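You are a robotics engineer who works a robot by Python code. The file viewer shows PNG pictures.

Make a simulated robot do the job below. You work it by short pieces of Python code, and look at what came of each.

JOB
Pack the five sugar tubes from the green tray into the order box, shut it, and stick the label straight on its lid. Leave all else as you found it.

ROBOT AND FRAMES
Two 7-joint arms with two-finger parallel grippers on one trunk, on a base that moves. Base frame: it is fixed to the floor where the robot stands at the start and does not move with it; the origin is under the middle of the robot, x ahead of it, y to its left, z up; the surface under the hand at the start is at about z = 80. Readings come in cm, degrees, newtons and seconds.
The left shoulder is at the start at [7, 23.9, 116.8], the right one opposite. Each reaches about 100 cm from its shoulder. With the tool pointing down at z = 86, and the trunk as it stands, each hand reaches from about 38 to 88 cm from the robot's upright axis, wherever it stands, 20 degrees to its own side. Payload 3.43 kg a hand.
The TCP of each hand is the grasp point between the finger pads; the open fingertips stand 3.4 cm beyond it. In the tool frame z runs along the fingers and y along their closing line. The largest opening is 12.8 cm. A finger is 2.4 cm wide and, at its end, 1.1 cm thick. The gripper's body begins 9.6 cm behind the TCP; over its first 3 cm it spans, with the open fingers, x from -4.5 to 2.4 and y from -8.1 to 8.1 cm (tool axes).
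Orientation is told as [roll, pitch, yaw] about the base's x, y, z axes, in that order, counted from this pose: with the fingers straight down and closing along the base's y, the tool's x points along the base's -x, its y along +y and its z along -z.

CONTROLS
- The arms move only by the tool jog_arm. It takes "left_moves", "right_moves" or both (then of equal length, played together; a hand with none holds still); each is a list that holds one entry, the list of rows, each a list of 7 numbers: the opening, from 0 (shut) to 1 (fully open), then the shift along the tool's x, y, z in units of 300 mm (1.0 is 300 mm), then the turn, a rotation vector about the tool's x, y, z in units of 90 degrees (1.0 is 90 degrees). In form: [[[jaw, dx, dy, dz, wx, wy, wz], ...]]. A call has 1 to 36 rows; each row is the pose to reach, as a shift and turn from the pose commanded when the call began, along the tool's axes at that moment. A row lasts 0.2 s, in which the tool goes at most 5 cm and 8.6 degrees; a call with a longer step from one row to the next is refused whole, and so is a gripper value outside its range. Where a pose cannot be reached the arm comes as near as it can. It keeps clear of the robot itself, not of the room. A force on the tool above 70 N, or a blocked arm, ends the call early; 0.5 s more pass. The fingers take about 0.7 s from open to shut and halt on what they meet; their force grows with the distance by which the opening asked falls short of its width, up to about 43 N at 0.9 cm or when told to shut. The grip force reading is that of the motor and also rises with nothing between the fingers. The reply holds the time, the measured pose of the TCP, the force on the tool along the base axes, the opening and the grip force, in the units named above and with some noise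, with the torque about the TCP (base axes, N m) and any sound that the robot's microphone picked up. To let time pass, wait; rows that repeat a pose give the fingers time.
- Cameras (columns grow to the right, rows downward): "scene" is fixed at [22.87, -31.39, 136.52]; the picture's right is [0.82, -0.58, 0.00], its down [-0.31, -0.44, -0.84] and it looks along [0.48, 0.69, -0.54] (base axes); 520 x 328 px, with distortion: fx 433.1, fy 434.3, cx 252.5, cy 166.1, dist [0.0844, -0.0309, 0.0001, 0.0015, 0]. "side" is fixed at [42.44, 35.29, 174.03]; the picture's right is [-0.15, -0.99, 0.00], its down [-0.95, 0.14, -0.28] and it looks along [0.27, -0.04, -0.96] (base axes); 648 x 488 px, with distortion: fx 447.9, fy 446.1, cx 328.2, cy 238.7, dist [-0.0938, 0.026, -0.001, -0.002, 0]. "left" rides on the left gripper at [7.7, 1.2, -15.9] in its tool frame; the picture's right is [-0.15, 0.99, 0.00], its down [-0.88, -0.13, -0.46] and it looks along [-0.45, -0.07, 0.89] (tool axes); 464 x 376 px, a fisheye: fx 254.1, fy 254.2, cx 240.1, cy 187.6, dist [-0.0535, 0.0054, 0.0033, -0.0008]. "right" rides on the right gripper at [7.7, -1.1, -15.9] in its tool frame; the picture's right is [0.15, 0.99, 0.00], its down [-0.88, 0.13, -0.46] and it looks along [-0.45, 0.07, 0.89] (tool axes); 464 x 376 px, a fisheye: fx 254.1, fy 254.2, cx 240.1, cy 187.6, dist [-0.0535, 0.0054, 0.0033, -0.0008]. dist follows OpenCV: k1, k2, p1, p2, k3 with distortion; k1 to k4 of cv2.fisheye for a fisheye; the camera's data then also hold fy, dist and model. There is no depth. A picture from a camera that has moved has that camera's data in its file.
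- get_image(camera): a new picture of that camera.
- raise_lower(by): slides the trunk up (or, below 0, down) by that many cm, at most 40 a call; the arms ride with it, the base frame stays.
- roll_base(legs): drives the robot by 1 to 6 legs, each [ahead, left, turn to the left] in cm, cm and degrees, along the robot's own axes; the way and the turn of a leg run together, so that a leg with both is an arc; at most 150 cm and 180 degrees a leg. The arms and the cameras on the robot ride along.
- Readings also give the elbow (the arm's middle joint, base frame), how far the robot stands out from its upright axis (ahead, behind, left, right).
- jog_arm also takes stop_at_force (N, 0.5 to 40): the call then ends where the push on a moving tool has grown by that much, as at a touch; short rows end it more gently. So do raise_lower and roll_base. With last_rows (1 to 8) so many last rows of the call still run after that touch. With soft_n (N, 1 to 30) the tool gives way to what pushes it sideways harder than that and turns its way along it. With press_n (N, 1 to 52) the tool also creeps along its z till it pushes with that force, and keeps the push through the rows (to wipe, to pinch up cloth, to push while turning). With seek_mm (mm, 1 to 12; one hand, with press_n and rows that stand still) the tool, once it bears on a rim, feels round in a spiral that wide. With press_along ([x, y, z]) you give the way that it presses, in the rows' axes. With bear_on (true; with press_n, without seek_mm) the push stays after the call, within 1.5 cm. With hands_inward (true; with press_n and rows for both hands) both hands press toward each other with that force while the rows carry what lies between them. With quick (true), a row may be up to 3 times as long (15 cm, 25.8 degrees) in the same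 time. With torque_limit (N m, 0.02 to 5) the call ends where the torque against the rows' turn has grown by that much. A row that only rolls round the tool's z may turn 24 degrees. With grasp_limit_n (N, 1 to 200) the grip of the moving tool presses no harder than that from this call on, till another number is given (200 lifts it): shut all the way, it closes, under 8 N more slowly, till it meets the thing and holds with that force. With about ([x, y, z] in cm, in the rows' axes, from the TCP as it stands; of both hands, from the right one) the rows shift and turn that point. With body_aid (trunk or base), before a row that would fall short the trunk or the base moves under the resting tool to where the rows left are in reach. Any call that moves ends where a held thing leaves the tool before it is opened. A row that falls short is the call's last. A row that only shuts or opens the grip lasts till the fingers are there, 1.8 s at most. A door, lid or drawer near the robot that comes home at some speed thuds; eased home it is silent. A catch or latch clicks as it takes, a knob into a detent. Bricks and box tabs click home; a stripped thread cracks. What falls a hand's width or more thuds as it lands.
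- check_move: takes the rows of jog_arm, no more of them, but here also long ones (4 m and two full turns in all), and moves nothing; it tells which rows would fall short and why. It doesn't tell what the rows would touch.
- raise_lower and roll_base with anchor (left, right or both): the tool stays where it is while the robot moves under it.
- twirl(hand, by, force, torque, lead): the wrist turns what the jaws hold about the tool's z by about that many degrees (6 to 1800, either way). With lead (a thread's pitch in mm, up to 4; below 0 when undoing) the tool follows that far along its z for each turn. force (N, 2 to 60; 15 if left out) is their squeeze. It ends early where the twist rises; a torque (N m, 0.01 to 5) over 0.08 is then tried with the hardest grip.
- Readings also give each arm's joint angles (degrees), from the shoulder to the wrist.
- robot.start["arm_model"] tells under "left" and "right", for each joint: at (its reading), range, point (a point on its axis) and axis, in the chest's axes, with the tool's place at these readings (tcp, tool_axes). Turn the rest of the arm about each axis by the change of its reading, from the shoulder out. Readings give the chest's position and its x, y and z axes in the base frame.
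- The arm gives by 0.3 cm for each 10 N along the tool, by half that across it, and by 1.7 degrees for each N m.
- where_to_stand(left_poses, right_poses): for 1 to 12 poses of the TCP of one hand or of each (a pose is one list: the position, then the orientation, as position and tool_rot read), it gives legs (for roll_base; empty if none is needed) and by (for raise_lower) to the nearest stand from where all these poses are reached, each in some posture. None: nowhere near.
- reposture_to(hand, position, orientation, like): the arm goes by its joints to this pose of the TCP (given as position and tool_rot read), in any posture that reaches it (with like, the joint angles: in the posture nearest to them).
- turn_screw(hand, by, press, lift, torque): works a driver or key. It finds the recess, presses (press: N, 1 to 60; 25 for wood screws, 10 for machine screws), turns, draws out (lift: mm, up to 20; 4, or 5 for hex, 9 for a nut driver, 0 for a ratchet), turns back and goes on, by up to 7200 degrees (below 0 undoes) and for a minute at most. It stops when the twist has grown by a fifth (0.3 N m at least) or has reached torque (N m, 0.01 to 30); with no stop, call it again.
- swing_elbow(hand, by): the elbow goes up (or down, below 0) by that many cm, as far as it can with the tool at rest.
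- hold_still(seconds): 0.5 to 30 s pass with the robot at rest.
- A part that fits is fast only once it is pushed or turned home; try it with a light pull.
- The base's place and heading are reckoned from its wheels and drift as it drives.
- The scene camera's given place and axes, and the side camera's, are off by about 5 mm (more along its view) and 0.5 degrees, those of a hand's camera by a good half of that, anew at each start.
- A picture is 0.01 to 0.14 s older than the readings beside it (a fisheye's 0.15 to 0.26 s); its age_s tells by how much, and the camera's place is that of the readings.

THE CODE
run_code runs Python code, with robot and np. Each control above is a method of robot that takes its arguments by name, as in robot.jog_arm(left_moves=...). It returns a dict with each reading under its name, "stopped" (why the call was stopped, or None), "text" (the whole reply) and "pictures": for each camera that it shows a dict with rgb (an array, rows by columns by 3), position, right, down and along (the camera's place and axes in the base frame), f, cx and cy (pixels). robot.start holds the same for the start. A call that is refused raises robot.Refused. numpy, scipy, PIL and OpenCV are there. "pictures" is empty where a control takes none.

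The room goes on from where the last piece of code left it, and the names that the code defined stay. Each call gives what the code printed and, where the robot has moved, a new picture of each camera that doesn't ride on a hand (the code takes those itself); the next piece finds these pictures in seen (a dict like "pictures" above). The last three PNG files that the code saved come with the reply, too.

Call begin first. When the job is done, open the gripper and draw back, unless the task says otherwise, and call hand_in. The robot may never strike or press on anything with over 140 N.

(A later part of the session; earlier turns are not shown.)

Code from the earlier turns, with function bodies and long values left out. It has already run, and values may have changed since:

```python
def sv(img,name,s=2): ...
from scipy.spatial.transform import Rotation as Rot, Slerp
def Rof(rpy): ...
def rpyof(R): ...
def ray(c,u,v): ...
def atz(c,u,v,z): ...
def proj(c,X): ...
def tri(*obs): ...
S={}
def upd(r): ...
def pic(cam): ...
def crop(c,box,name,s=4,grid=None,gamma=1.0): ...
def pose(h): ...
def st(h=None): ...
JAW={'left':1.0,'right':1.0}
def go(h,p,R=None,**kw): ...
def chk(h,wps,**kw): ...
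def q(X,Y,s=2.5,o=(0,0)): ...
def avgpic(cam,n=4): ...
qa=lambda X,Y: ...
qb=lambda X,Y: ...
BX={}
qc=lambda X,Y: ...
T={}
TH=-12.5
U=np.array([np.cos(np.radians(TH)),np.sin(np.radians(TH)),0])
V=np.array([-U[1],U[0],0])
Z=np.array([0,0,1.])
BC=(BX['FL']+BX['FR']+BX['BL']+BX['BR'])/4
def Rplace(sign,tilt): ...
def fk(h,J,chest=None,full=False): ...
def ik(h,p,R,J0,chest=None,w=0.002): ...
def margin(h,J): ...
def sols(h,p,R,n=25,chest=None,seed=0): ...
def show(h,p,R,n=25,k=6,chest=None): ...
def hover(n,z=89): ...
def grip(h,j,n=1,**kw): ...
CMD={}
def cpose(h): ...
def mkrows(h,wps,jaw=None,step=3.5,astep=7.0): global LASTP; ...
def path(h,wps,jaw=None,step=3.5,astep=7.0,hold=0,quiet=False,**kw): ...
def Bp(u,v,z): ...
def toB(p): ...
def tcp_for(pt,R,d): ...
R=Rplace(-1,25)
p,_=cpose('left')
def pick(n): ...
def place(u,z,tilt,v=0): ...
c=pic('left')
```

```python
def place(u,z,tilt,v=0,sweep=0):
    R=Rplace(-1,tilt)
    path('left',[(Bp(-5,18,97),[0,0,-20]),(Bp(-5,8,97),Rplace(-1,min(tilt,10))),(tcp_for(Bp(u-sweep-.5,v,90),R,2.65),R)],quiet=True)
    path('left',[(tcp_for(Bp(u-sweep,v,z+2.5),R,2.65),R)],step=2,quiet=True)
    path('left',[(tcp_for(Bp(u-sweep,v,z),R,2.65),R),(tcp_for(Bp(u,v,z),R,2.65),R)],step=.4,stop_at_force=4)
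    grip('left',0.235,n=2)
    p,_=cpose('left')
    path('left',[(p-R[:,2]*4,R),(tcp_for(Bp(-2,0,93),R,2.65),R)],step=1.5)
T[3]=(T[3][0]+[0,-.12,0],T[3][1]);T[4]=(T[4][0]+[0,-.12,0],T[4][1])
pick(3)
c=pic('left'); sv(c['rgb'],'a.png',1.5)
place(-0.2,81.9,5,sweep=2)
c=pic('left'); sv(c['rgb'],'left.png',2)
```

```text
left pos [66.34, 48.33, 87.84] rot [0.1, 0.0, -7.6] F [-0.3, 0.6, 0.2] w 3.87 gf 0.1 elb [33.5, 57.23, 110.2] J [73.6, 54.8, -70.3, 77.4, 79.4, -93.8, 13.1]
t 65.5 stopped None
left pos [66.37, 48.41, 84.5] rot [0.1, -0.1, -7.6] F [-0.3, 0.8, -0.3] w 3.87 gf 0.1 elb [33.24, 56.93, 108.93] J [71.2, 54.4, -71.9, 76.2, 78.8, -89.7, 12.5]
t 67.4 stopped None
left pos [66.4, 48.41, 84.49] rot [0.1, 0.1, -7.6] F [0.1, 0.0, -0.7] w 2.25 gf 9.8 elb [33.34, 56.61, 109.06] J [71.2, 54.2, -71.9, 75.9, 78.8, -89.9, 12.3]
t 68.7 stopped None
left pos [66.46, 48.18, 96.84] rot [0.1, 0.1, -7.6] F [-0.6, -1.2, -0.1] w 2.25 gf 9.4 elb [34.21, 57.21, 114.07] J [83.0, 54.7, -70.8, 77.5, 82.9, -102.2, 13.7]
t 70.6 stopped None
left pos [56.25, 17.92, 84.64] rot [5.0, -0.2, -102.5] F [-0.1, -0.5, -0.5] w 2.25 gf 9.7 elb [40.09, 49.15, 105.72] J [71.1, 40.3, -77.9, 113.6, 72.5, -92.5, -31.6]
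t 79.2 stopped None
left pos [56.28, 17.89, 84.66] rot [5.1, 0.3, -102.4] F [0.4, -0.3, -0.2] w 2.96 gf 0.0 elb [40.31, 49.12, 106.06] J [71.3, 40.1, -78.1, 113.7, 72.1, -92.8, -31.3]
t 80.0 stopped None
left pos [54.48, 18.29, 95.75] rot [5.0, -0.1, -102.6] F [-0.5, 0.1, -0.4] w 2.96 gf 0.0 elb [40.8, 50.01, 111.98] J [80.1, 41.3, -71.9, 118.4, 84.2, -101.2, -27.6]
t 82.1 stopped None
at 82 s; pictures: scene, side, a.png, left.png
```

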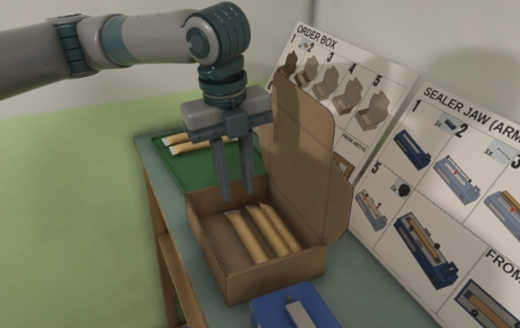

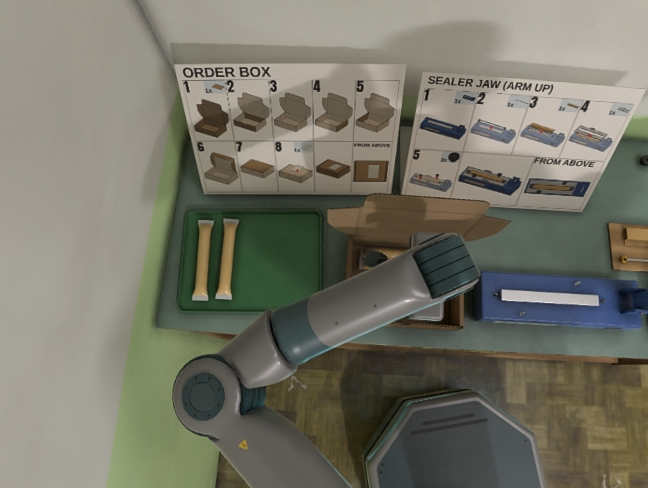

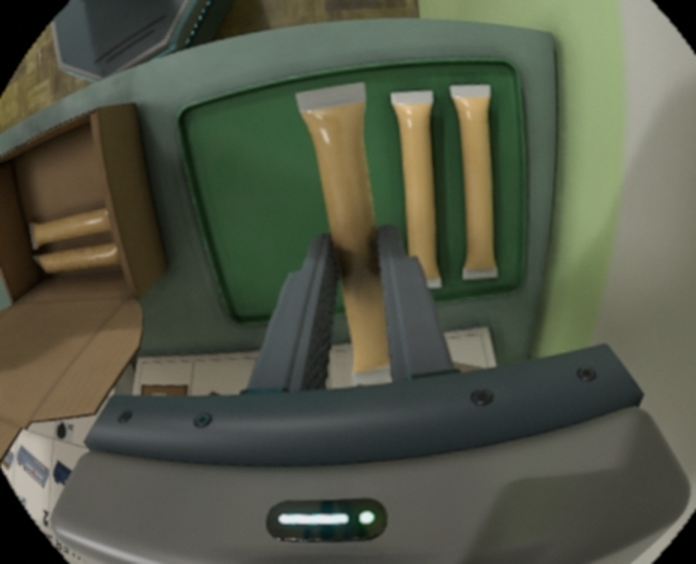

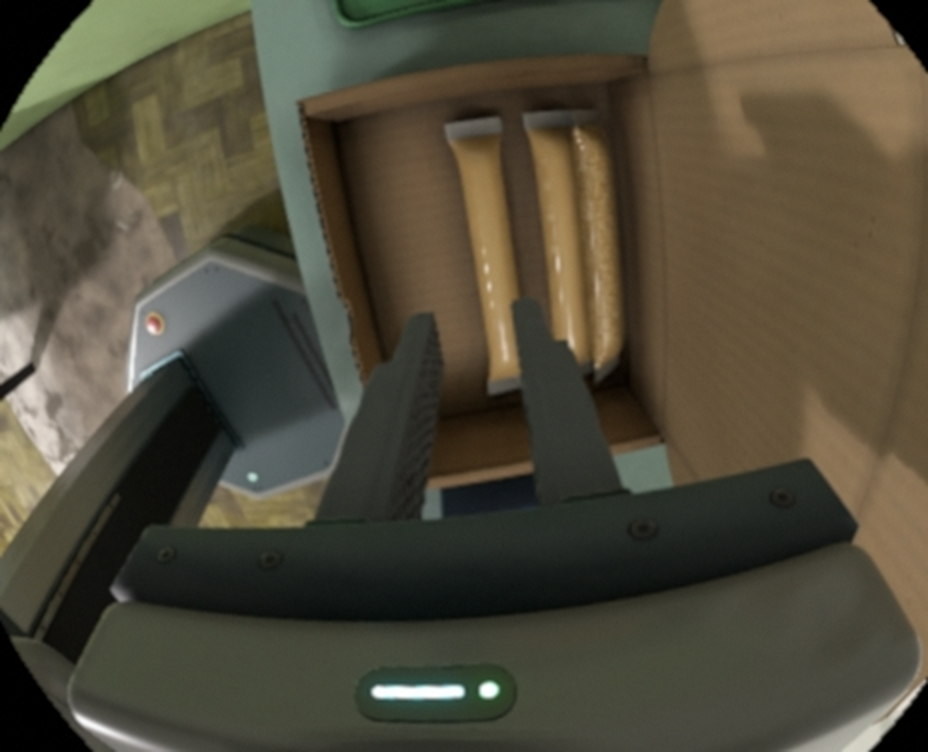

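```python
pick(4)
c=pic('left'); sv(c['rgb'],'a.png',1.5)
place(-1.9,81.9,0,sweep=2.3)
c=pic('left'); sv(c['rgb'],'left.png',2)
```

```text
left pos [67.72, 53.03, 87.77] rot [-0.1, 0.1, -10.1] F [0.4, 0.2, -0.5] w 3.87 gf 0.1 elb [33.82, 57.09, 110.41] J [75.0, 54.5, -70.6, 68.4, 79.4, -93.3, 2.0]
t 88.1 stopped None
left pos [67.62, 53.16, 84.53] rot [-0.1, 0.1, -10.1] F [0.5, -1.0, 0.2] w 3.87 gf 0.0 elb [33.59, 56.76, 108.99] J [72.0, 54.0, -70.6, 67.2, 78.6, -90.1, 1.3]
t 90.0 stopped None
left pos [67.64, 53.13, 84.52] rot [0.1, 0.2, -10.0] F [-1.0, 0.4, -0.1] w 2.31 gf 9.7 elb [33.98, 56.57, 108.66] J [72.0, 53.9, -70.7, 67.2, 78.4, -90.2, 1.4]
t 91.5 stopped None
left pos [67.65, 52.97, 96.57] rot [0.1, 0.2, -10.0] F [0.0, 0.2, -0.9] w 2.31 gf 9.4 elb [34.49, 56.95, 114.03] J [82.5, 54.4, -69.1, 68.7, 80.3, -102.1, 2.3]
t 93.3 stopped None
left pos [54.7, 18.27, 84.33] rot [0.1, 0.1, -102.4] F [-0.6, -0.5, -0.2] w 2.31 gf 9.9 elb [40.12, 49.03, 106.55] J [71.7, 40.0, -79.5, 112.5, 76.2, -93.9, -31.6]
t 102.4 stopped None
left pos [54.72, 18.25, 84.37] rot [0.1, 0.2, -102.4] F [0.7, -0.3, 0.5] w 2.97 gf 0.1 elb [40.4, 48.81, 106.53] J [71.8, 39.9, -79.5, 112.4, 76.3, -94.0, -31.6]
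t 103.1 stopped None
left pos [54.84, 18.48, 95.64] rot [0.0, 0.2, -102.4] F [0.2, 0.1, 0.3] w 2.97 gf 0.0 elb [41.58, 48.9, 112.29] J [81.1, 40.0, -74.6, 114.0, 87.4, -101.6, -29.6]
t 105.9 stopped None
at 106 s; pictures: scene, side, a.png, left.png
```

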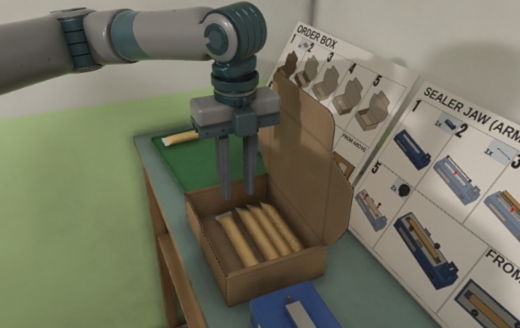

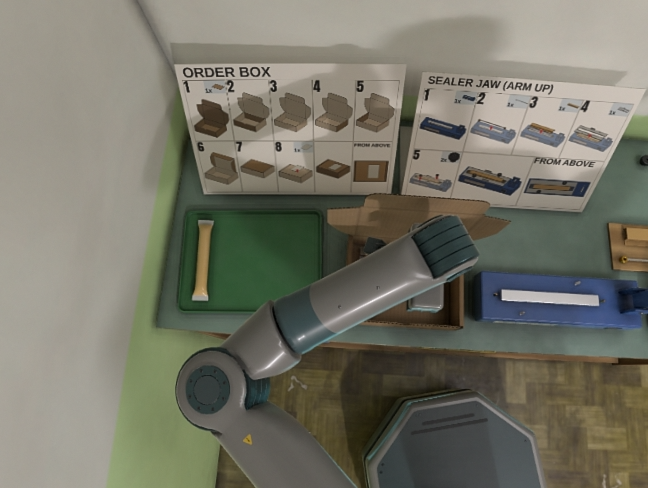

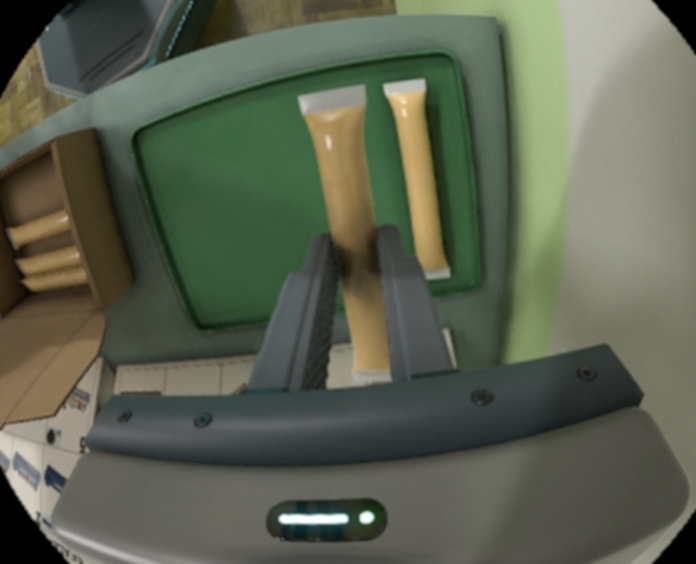

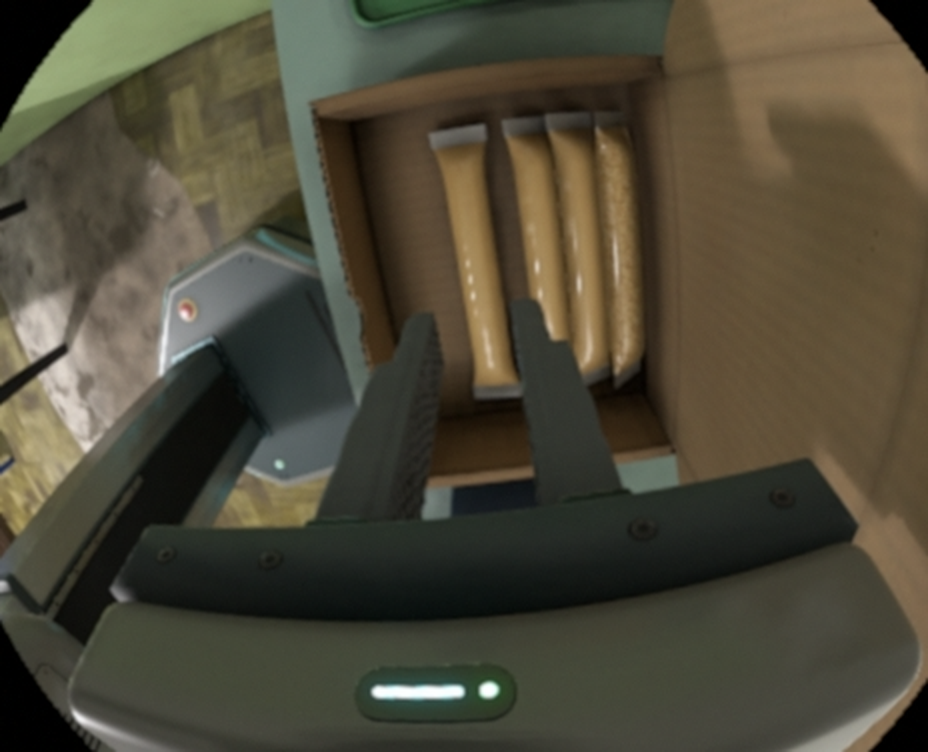

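```python
R=Rplace(-1,0)
path('left',[(Bp(-5.2,0,93),R),(Bp(-5.2,0,88),R)],jaw=0.0,step=1.5,quiet=True)
path('left',[(Bp(-5.2,0,84.4),R),(Bp(-3.0,0,84.4),R)],step=.5,stop_at_force=4)
path('left',[(Bp(-3.6,0,84.6),R),(Bp(-4,0,95.6),R)],step=2,quiet=True)
c=pic('left'); sv(c['rgb'],'a.png',1.5)
pick(5)
c=pic('left'); sv(c['rgb'],'b.png',1.5)
```

```text
left pos [53.73, 18.34, 84.47] rot [0.0, 0.1, -102.7] F [-0.7, 0.3, 0.0] w 0.0 gf 0.2 elb [39.98, 49.16, 106.56] J [70.9, 40.6, -79.1, 114.2, 75.9, -94.2, -31.0]
t 110.8 stopped None
left pos [67.96, 58.16, 87.6] rot [-0.1, 0.0, -9.6] F [0.1, 0.1, -0.3] w 3.8 gf 0.0 elb [33.93, 56.77, 111.22] J [75.6, 54.5, -71.5, 59.4, 79.6, -91.3, -6.2]
t 119.7 stopped None
left pos [68.12, 58.23, 84.09] rot [-0.1, -0.1, -9.6] F [-0.3, 0.5, 0.1] w 3.8 gf 0.1 elb [33.8, 56.5, 109.6] J [72.5, 53.3, -71.2, 57.3, 79.0, -88.0, -7.2]
t 121.8 stopped None
left pos [68.16, 58.26, 84.06] rot [-0.2, 0.1, -9.7] F [-0.8, -0.2, 0.2] w 2.25 gf 10.5 elb [34.08, 56.58, 109.66] J [72.5, 53.1, -71.2, 56.8, 79.0, -88.1, -7.5]
t 123.2 stopped None
left pos [68.34, 58.6, 96.67] rot [-0.2, 0.1, -9.7] F [0.9, -0.8, -0.2] w 2.24 gf 10.2 elb [34.84, 56.73, 115.22] J [84.2, 54.0, -70.8, 57.8, 79.5, -100.3, -7.3]
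t 125.0 stopped None
at 125 s; pictures: scene, side, a.png, b.png
```

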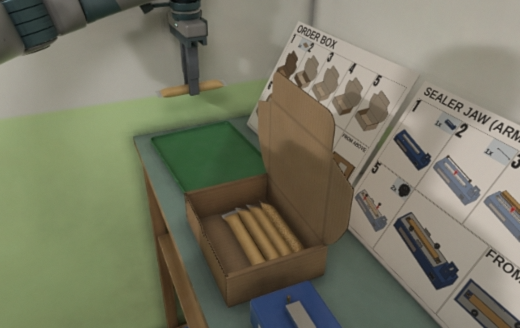

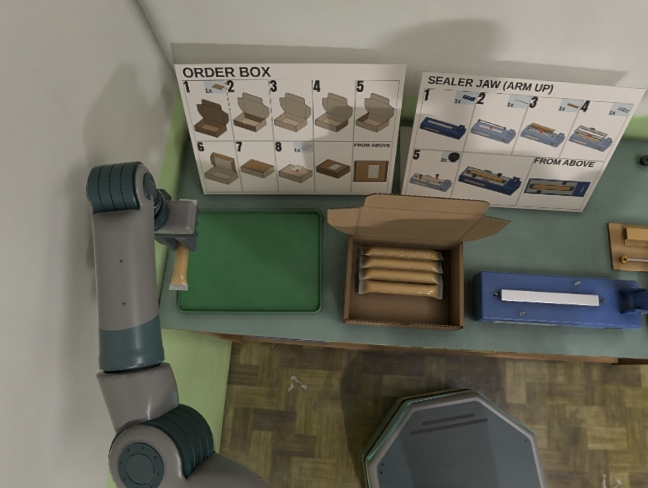

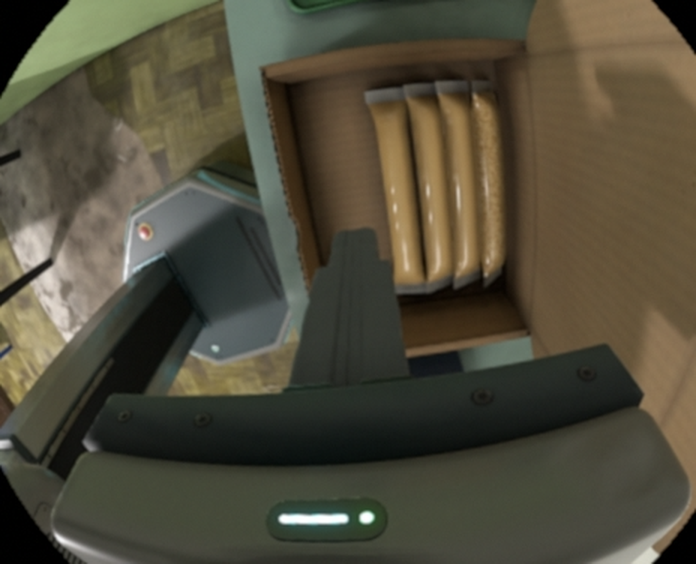

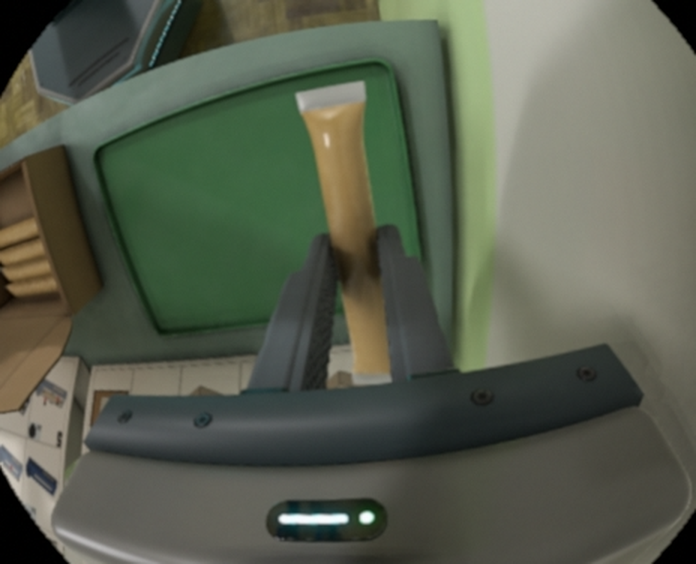

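```python
R=Rplace(-1,-4)
path('left',[(Bp(-1,30,97),[0,0,-12]),(Bp(-5,18,97),[0,0,-20]),(Bp(-5,8,97),Rplace(-1,0)),(tcp_for(Bp(-4.8,0,90),R,2.65),R)],quiet=True)
path('left',[(tcp_for(Bp(-4.8,0,84.6),R,2.65),R)],step=2)
path('left',[(tcp_for(Bp(-4.8,0,82.0),R,2.65),R),(tcp_for(Bp(-4.3,0,82.0),R,2.65),R)],step=.4,stop_at_force=4)
grip('left',0.235,n=2)
p,_=cpose('left')
path('left',[(p-R[:,2]*4,R),(Bp(-5,0,95),Rplace(-1,0))],step=1.5)
c=pic('left'); sv(c['rgb'],'left.png',2)
```

```text
left pos [52.08, 18.99, 87.4] rot [-3.9, -0.1, -102.7] F [0.9, -0.7, 0.2] w 2.24 gf 10.2 elb [40.22, 49.99, 109.05] J [75.9, 41.5, -80.9, 115.4, 83.7, -95.9, -29.6]
t 131.9 stopped None
left pos [52.58, 18.67, 84.62] rot [-3.9, -0.1, -102.7] F [-0.2, -1.3, -0.8] w 2.24 gf 10.6 elb [40.29, 49.53, 107.76] J [73.7, 40.8, -81.9, 113.8, 81.0, -94.2, -30.6]
t 134.1 stopped None
left pos [52.59, 18.66, 84.66] rot [-4.0, -0.2, -102.1] F [-1.1, 1.1, -0.3] w 2.96 gf 0.0 elb [40.29, 49.53, 107.76] J [73.7, 40.7, -81.9, 113.7, 81.0, -94.3, -30.1]
t 134.6 stopped None
left pos [51.94, 18.81, 95.03] rot [-0.1, 0.2, -102.6] F [0.3, 0.2, -1.0] w 2.96 gf 0.0 elb [40.63, 50.32, 113.11] J [81.9, 42.1, -76.1, 119.5, 88.7, -100.4, -26.1]
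t 136.8 stopped None
at 137 s; pictures: scene, side, left.png
```

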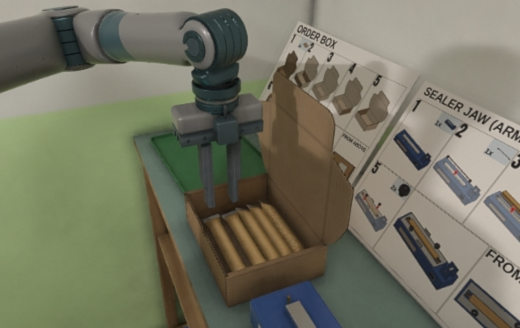

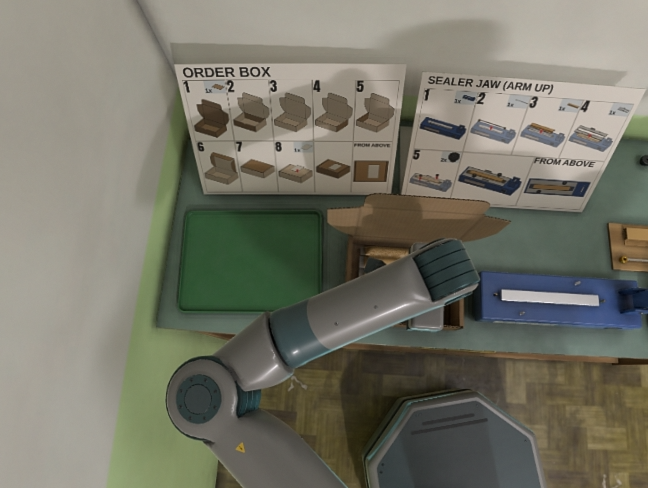

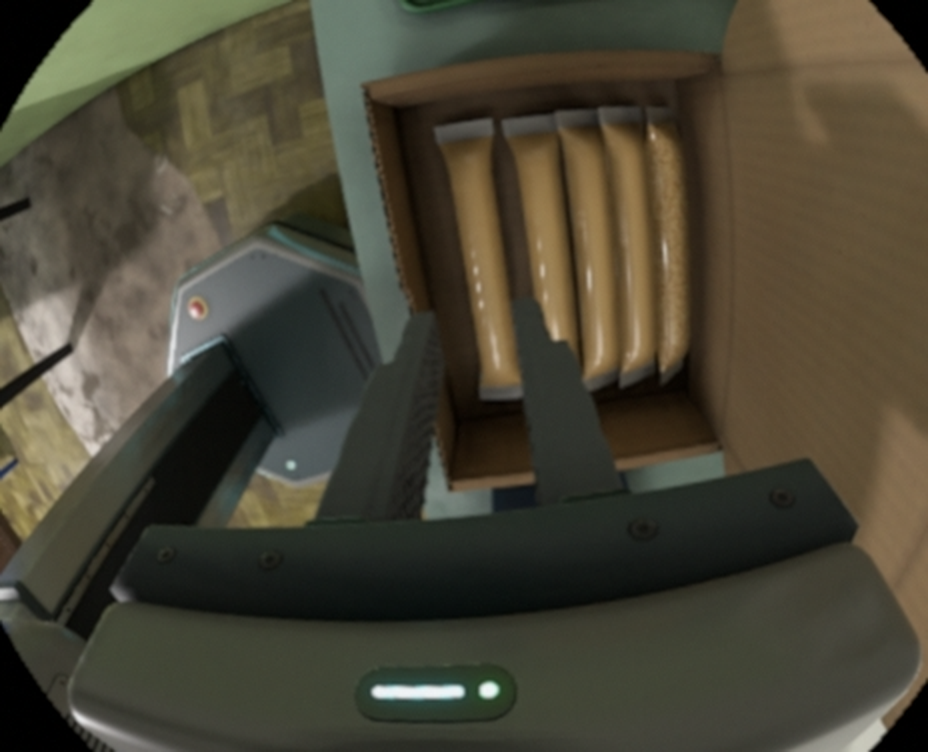

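```python
R=Rplace(-1,-10)
path('left',[(tcp_for(Bp(-6.0,0,89),R,3.4),R)],jaw=0.0,hold=2,quiet=True)
path('left',[(tcp_for(Bp(-6.7,0,84),R,3.4),R),(tcp_for(Bp(-6.9,0,81.4),R,3.4),R),(tcp_for(Bp(-5.4,0,81.4),R,3.4),R)],step=.5,stop_at_force=3)
path('left',[(tcp_for(Bp(-6.0,0,81.8),R,3.4),R),(tcp_for(Bp(-6.0,0,91),R,3.4),Rplace(-1,0))],step=2,quiet=True)
c=pic('left'); sv(c['rgb'],'left.png',2)
path('left',[(Bp(-6,8,98),Rplace(-1,0)),(Bp(-6,22,104),[0,0,TH])],jaw=1.0)
```

```text
left pos [51.88, 19.07, 84.66] rot [-10.2, -0.1, -102.3] F [-0.4, 0.0, -0.2] w 0.0 gf 0.0 elb [41.0, 48.69, 108.38] J [75.4, 39.4, -84.2, 109.9, 86.7, -95.9, -32.1]
t 143.1 stopped None
left pos [55.62, 40.68, 104.08] rot [0.2, 0.0, -12.5] F [0.1, -0.9, -0.2] w 12.82 gf 0.1 elb [29.51, 60.73, 118.29] J [89.4, 62.6, -73.2, 105.5, 93.9, -105.6, 30.8]
t 148.7 stopped None
at 149 s; pictures: scene, side, left.png
```

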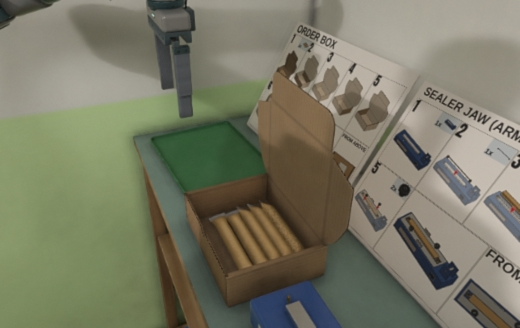

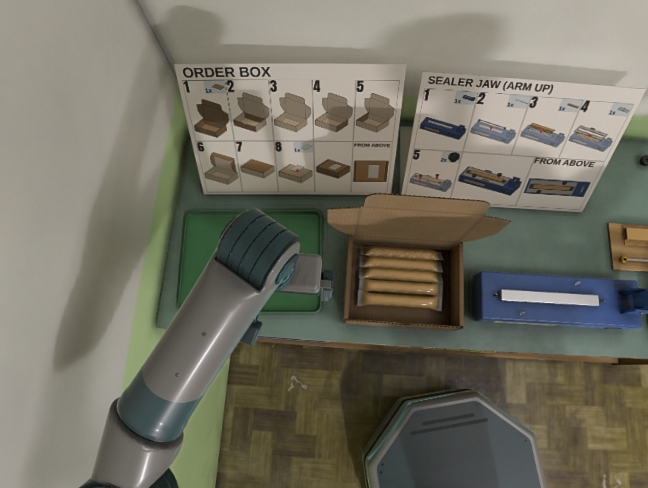

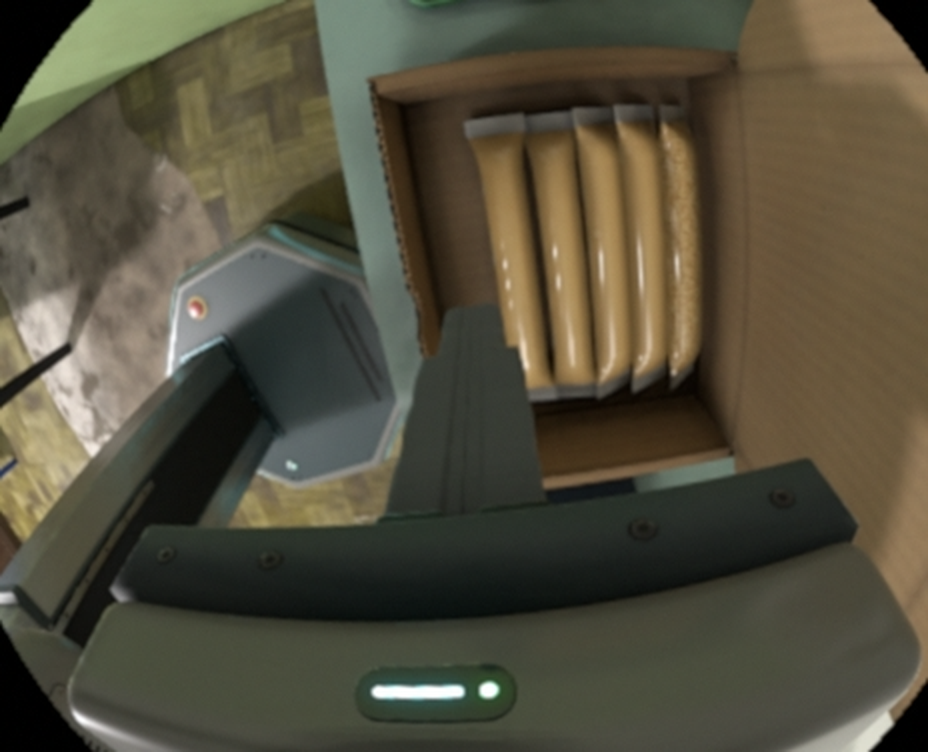

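```python
for k in BX: print(k,toB(BX[k]))
r=upd(robot.raise_lower(by=14)); CMD.clear(); st()
Rw=Rof([0,0,TH-90])
chk('left',[(Bp(8.55,14.5,115),Rw),(Bp(8.55,14.5,101.7),Rw),(Bp(4.3,10.3,101.7),[0,0,TH]),(Bp(5.5,7.3,101.7),[0,0,TH+50])])
go('left',Bp(8.55,14.6,111),Rw,jaw=0.25,hold=1)
c=pic('left'); sv(c['rgb'],'left.png',2.5); L3=c
```

```text
FL [-8.55 11.66 86.83]
FR [ -8.55 -11.55  87.2 ]
BR [  8.66 -11.62  87.28]
BL [ 8.44 11.51 87.17]
lidTL [  8.45   9.86 104.04]
lidTR [  8.61 -10.35 104.15]
wingR_tip [  8.72 -16.   101.63]
wingL_tip [  8.54  15.96 101.27]
wingR_2 [  8.64 -16.18  94.39]
flapL [  8.76   8.42 109.68]
flapR [  8.54  -8.25 110.12]
floorBL [ 8.25 10.41 80.96]
left pos [55.53, 40.53, 117.85] rot [0.2, 0.0, -12.5] F [0.1, 0.3, -0.5] w 12.82 gf 0.0 elb [29.72, 60.34, 132.58] J [89.3, 62.6, -73.1, 105.7, 93.9, -105.6, 31.0]
right pos [35.06, -44.89, 137.36] rot [-0.2, 9.9, -12.2] F [1.2, 0.2, -1.0] w 12.81 gf 0.1 elb [12.38, -63.16, 148.38] J [169.7, 69.1, -136.9, 113.6, -48.5, 114.4, -125.7]
t 151.0 stopped None
every row is in reach
left pos [68.34, 30.29, 111.13] rot [0.1, -0.3, -102.4] F [0.0, -0.7, 0.5] w 7.68 gf 0.7 elb [40.77, 50.29, 129.56] J [83.8, 41.9, -75.6, 84.8, 84.5, -99.4, -60.5]
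t 154.4 stopped None
at 155 s; pictures: scene, side, left.png
```

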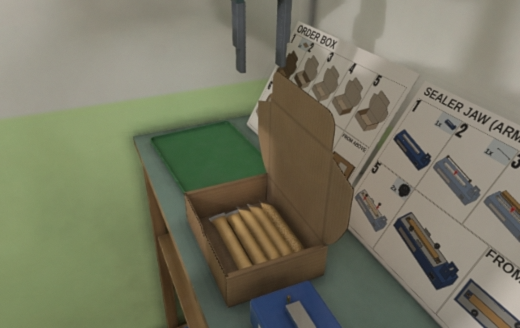

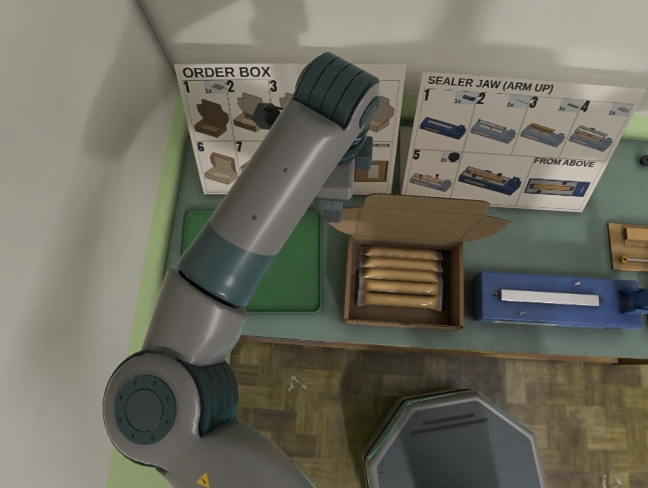

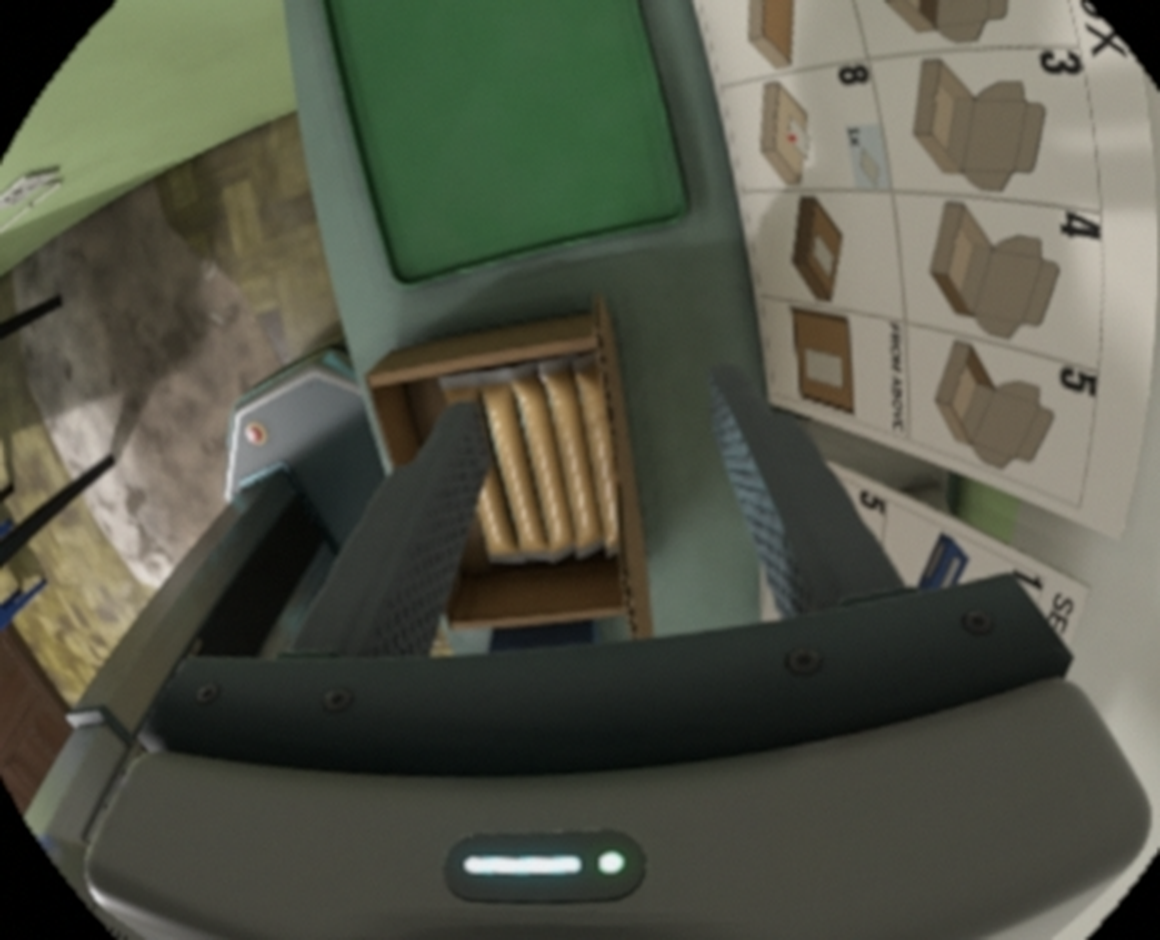

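```python
st('left')
print(toB(atz(L3,*q(607,350),101.4)),toB(atz(L3,*q(598,296),94.4)),toB(atz(L3,*q(633,600),110)))
grip('left',0.16,n=2,grasp_limit_n=15)
go('left',Bp(8.6,14.6,101.7),Rw,step=1.0,stop_at_force=3)
c=pic('left'); sv(c['rgb'],'left.png',2.5)
```

```text
left pos [68.34, 30.29, 111.13] rot [0.1, -0.3, -102.4] F [0.0, -0.7, 0.5] w 7.68 gf 0.7 elb [40.77, 50.29, 129.56] J [83.8, 41.9, -75.6, 84.8, 84.5, -99.4, -60.5]
t 154.4 stopped None
[  8.91  14.8  101.4 ] [ 8.64 15.75 94.4 ] [  8.84   8.46 110.  ]
left pos [68.19, 30.38, 111.22] rot [-0.2, -0.2, -102.5] F [-0.5, -0.4, -0.4] w 2.0 gf 0.1 elb [40.97, 50.3, 129.6] J [83.8, 41.8, -75.5, 84.6, 84.6, -99.7, -60.8]
t 159.8 stopped None
left pos [68.37, 30.29, 101.85] rot [-0.2, -0.2, -102.4] F [0.0, 0.3, -0.5] w 2.0 gf 0.1 elb [40.3, 49.79, 125.17] J [76.0, 41.4, -76.9, 83.5, 79.4, -92.4, -61.7]
t 164.0 stopped None
at 164 s; pictures: scene, side, left.png
```

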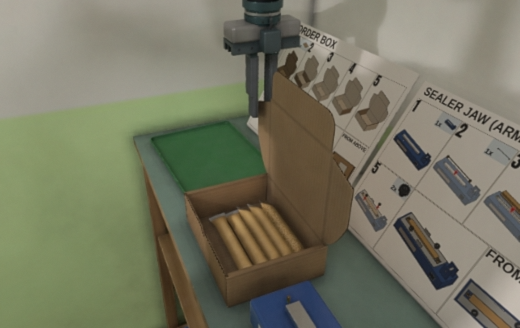

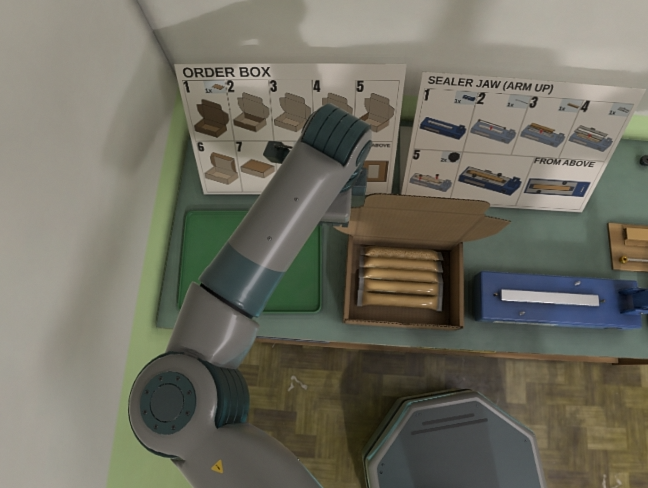

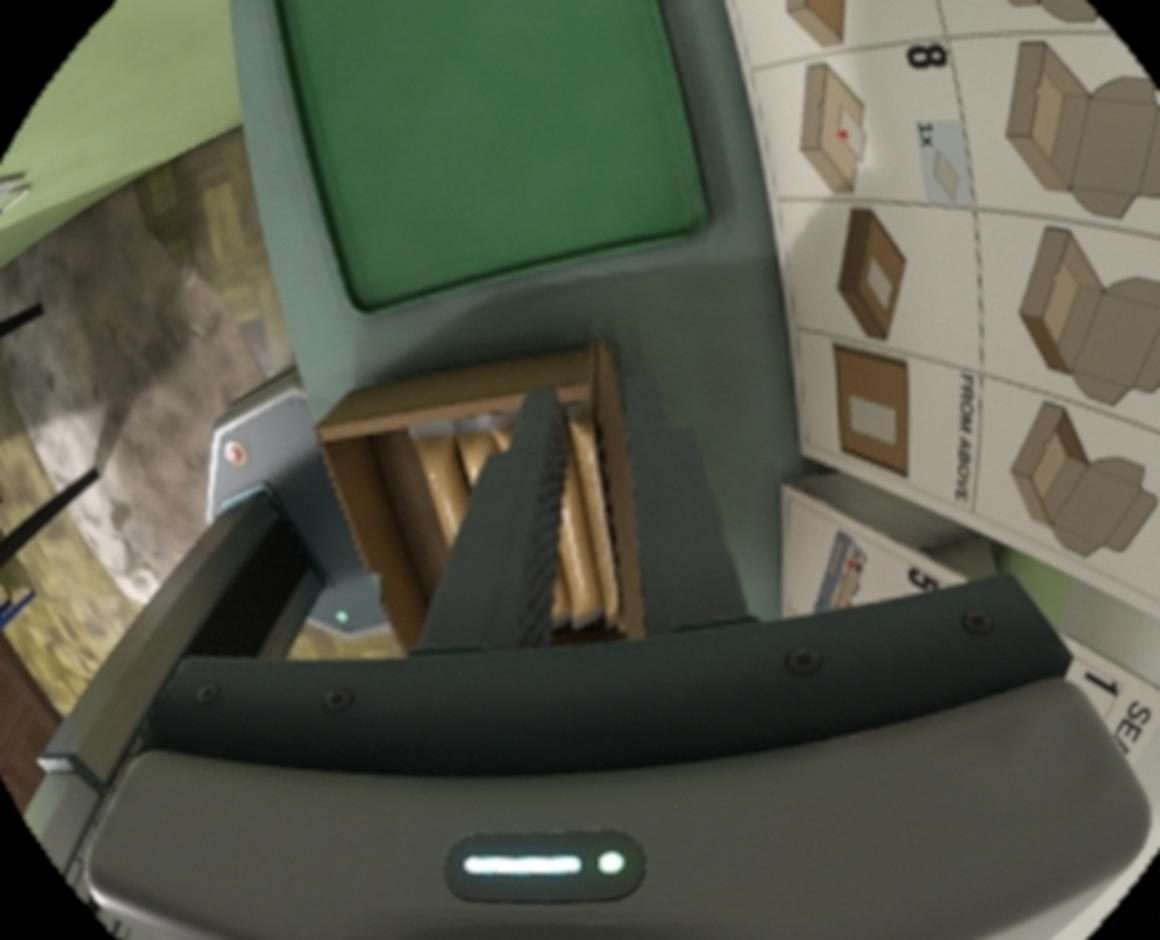

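```python
def wingpose(side,ang,r=4.3,z=101.7,cu=8.65,cv=10.3,yaw0=None):
    a=np.radians(ang); p=Bp(cu-r*np.sin(a),side*(cv+r*np.cos(a)),z)
    y0=TH-90*side if yaw0 is None else yaw0
    return p,Rof([0,0,y0+side*ang])
grip('left',0.04,n=2)
path('left',[wingpose(1,a) for a in range(0,71,5)],hold=2)
print(S['left_ft_torque'])
c=pic('left'); sv(c['rgb'],'left.png',2); c=pic('scene'); crop(c,(150,30,370,315),'a.png',4,gamma=.7)
```

```text
left pos [68.26, 30.2, 101.97] rot [0.0, -0.2, -102.5] F [0.9, -0.5, -1.3] w 0.63 gf 0.1 elb [40.62, 49.84, 124.65] J [75.9, 41.5, -76.8, 83.8, 79.3, -92.2, -61.6]
t 165.3 stopped None
left pos [63.71, 28.41, 101.83] rot [-0.3, 0.1, -32.6] F [-0.8, 0.4, 2.7] w 0.52 gf 5.4 elb [38.7, 51.58, 123.31] J [72.1, 44.0, -73.2, 94.6, 77.7, -94.9, 15.6]
t 168.8 stopped None
[-0.06, 0.03, -0.13]
at 169 s; pictures: scene, side, left.png, a.png
```

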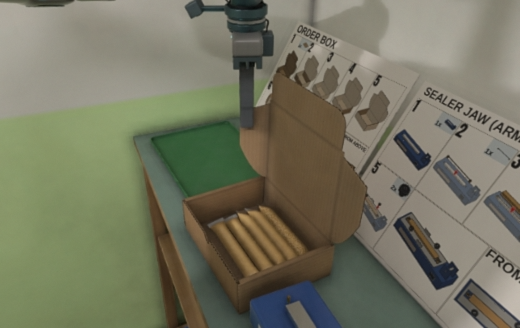

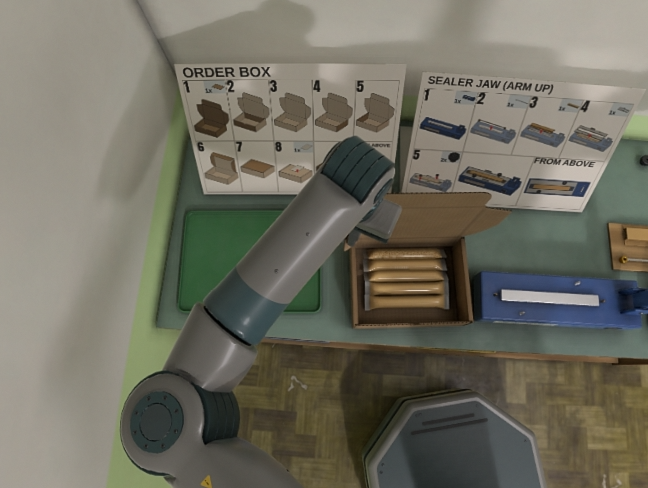

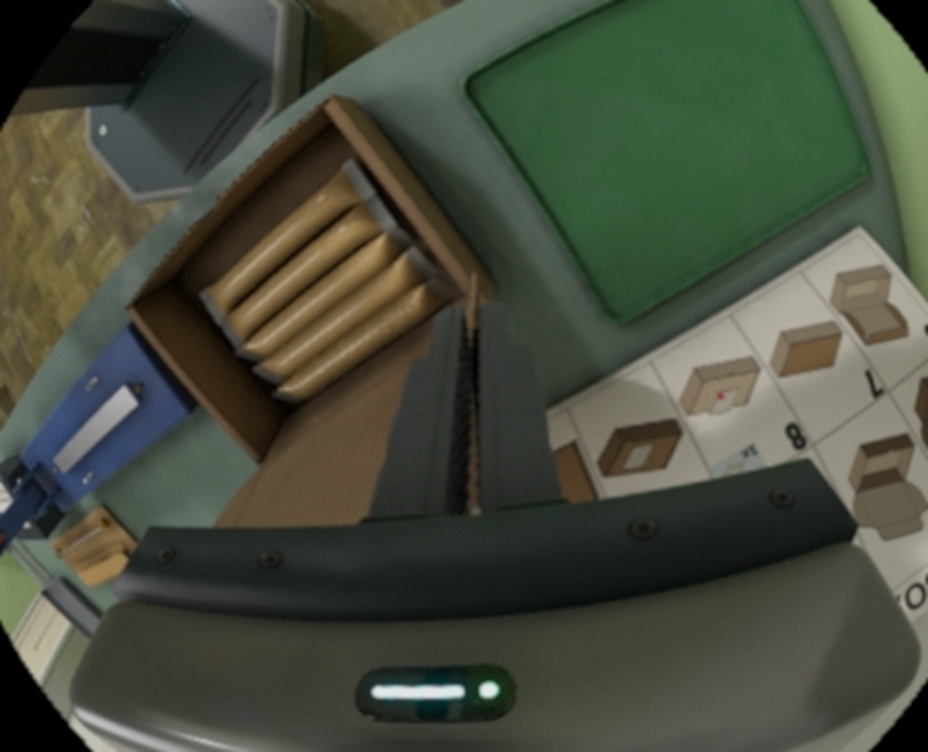

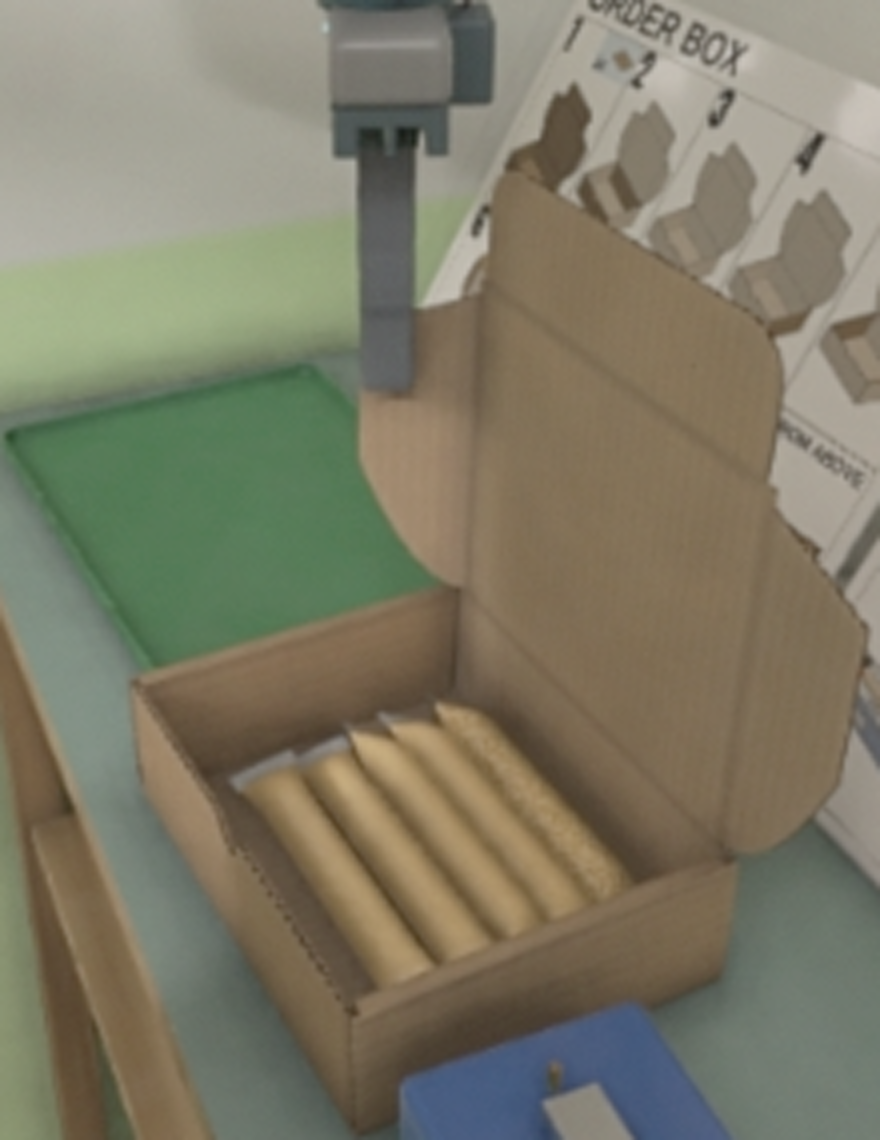

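```python
c=pic('right'); C3=c; sv(c['rgb'],'right.png',2.5)
A=avgpic('scene');B=avgpic('side')
crop(A,(150,55,370,315),'a.png',5,grid=20,gamma=.7)
crop(B,(315,180,520,340),'b.png',6,grid=20,gamma=.7)
```

```text
at 169 s; pictures: right.png, a.png, b.png
```

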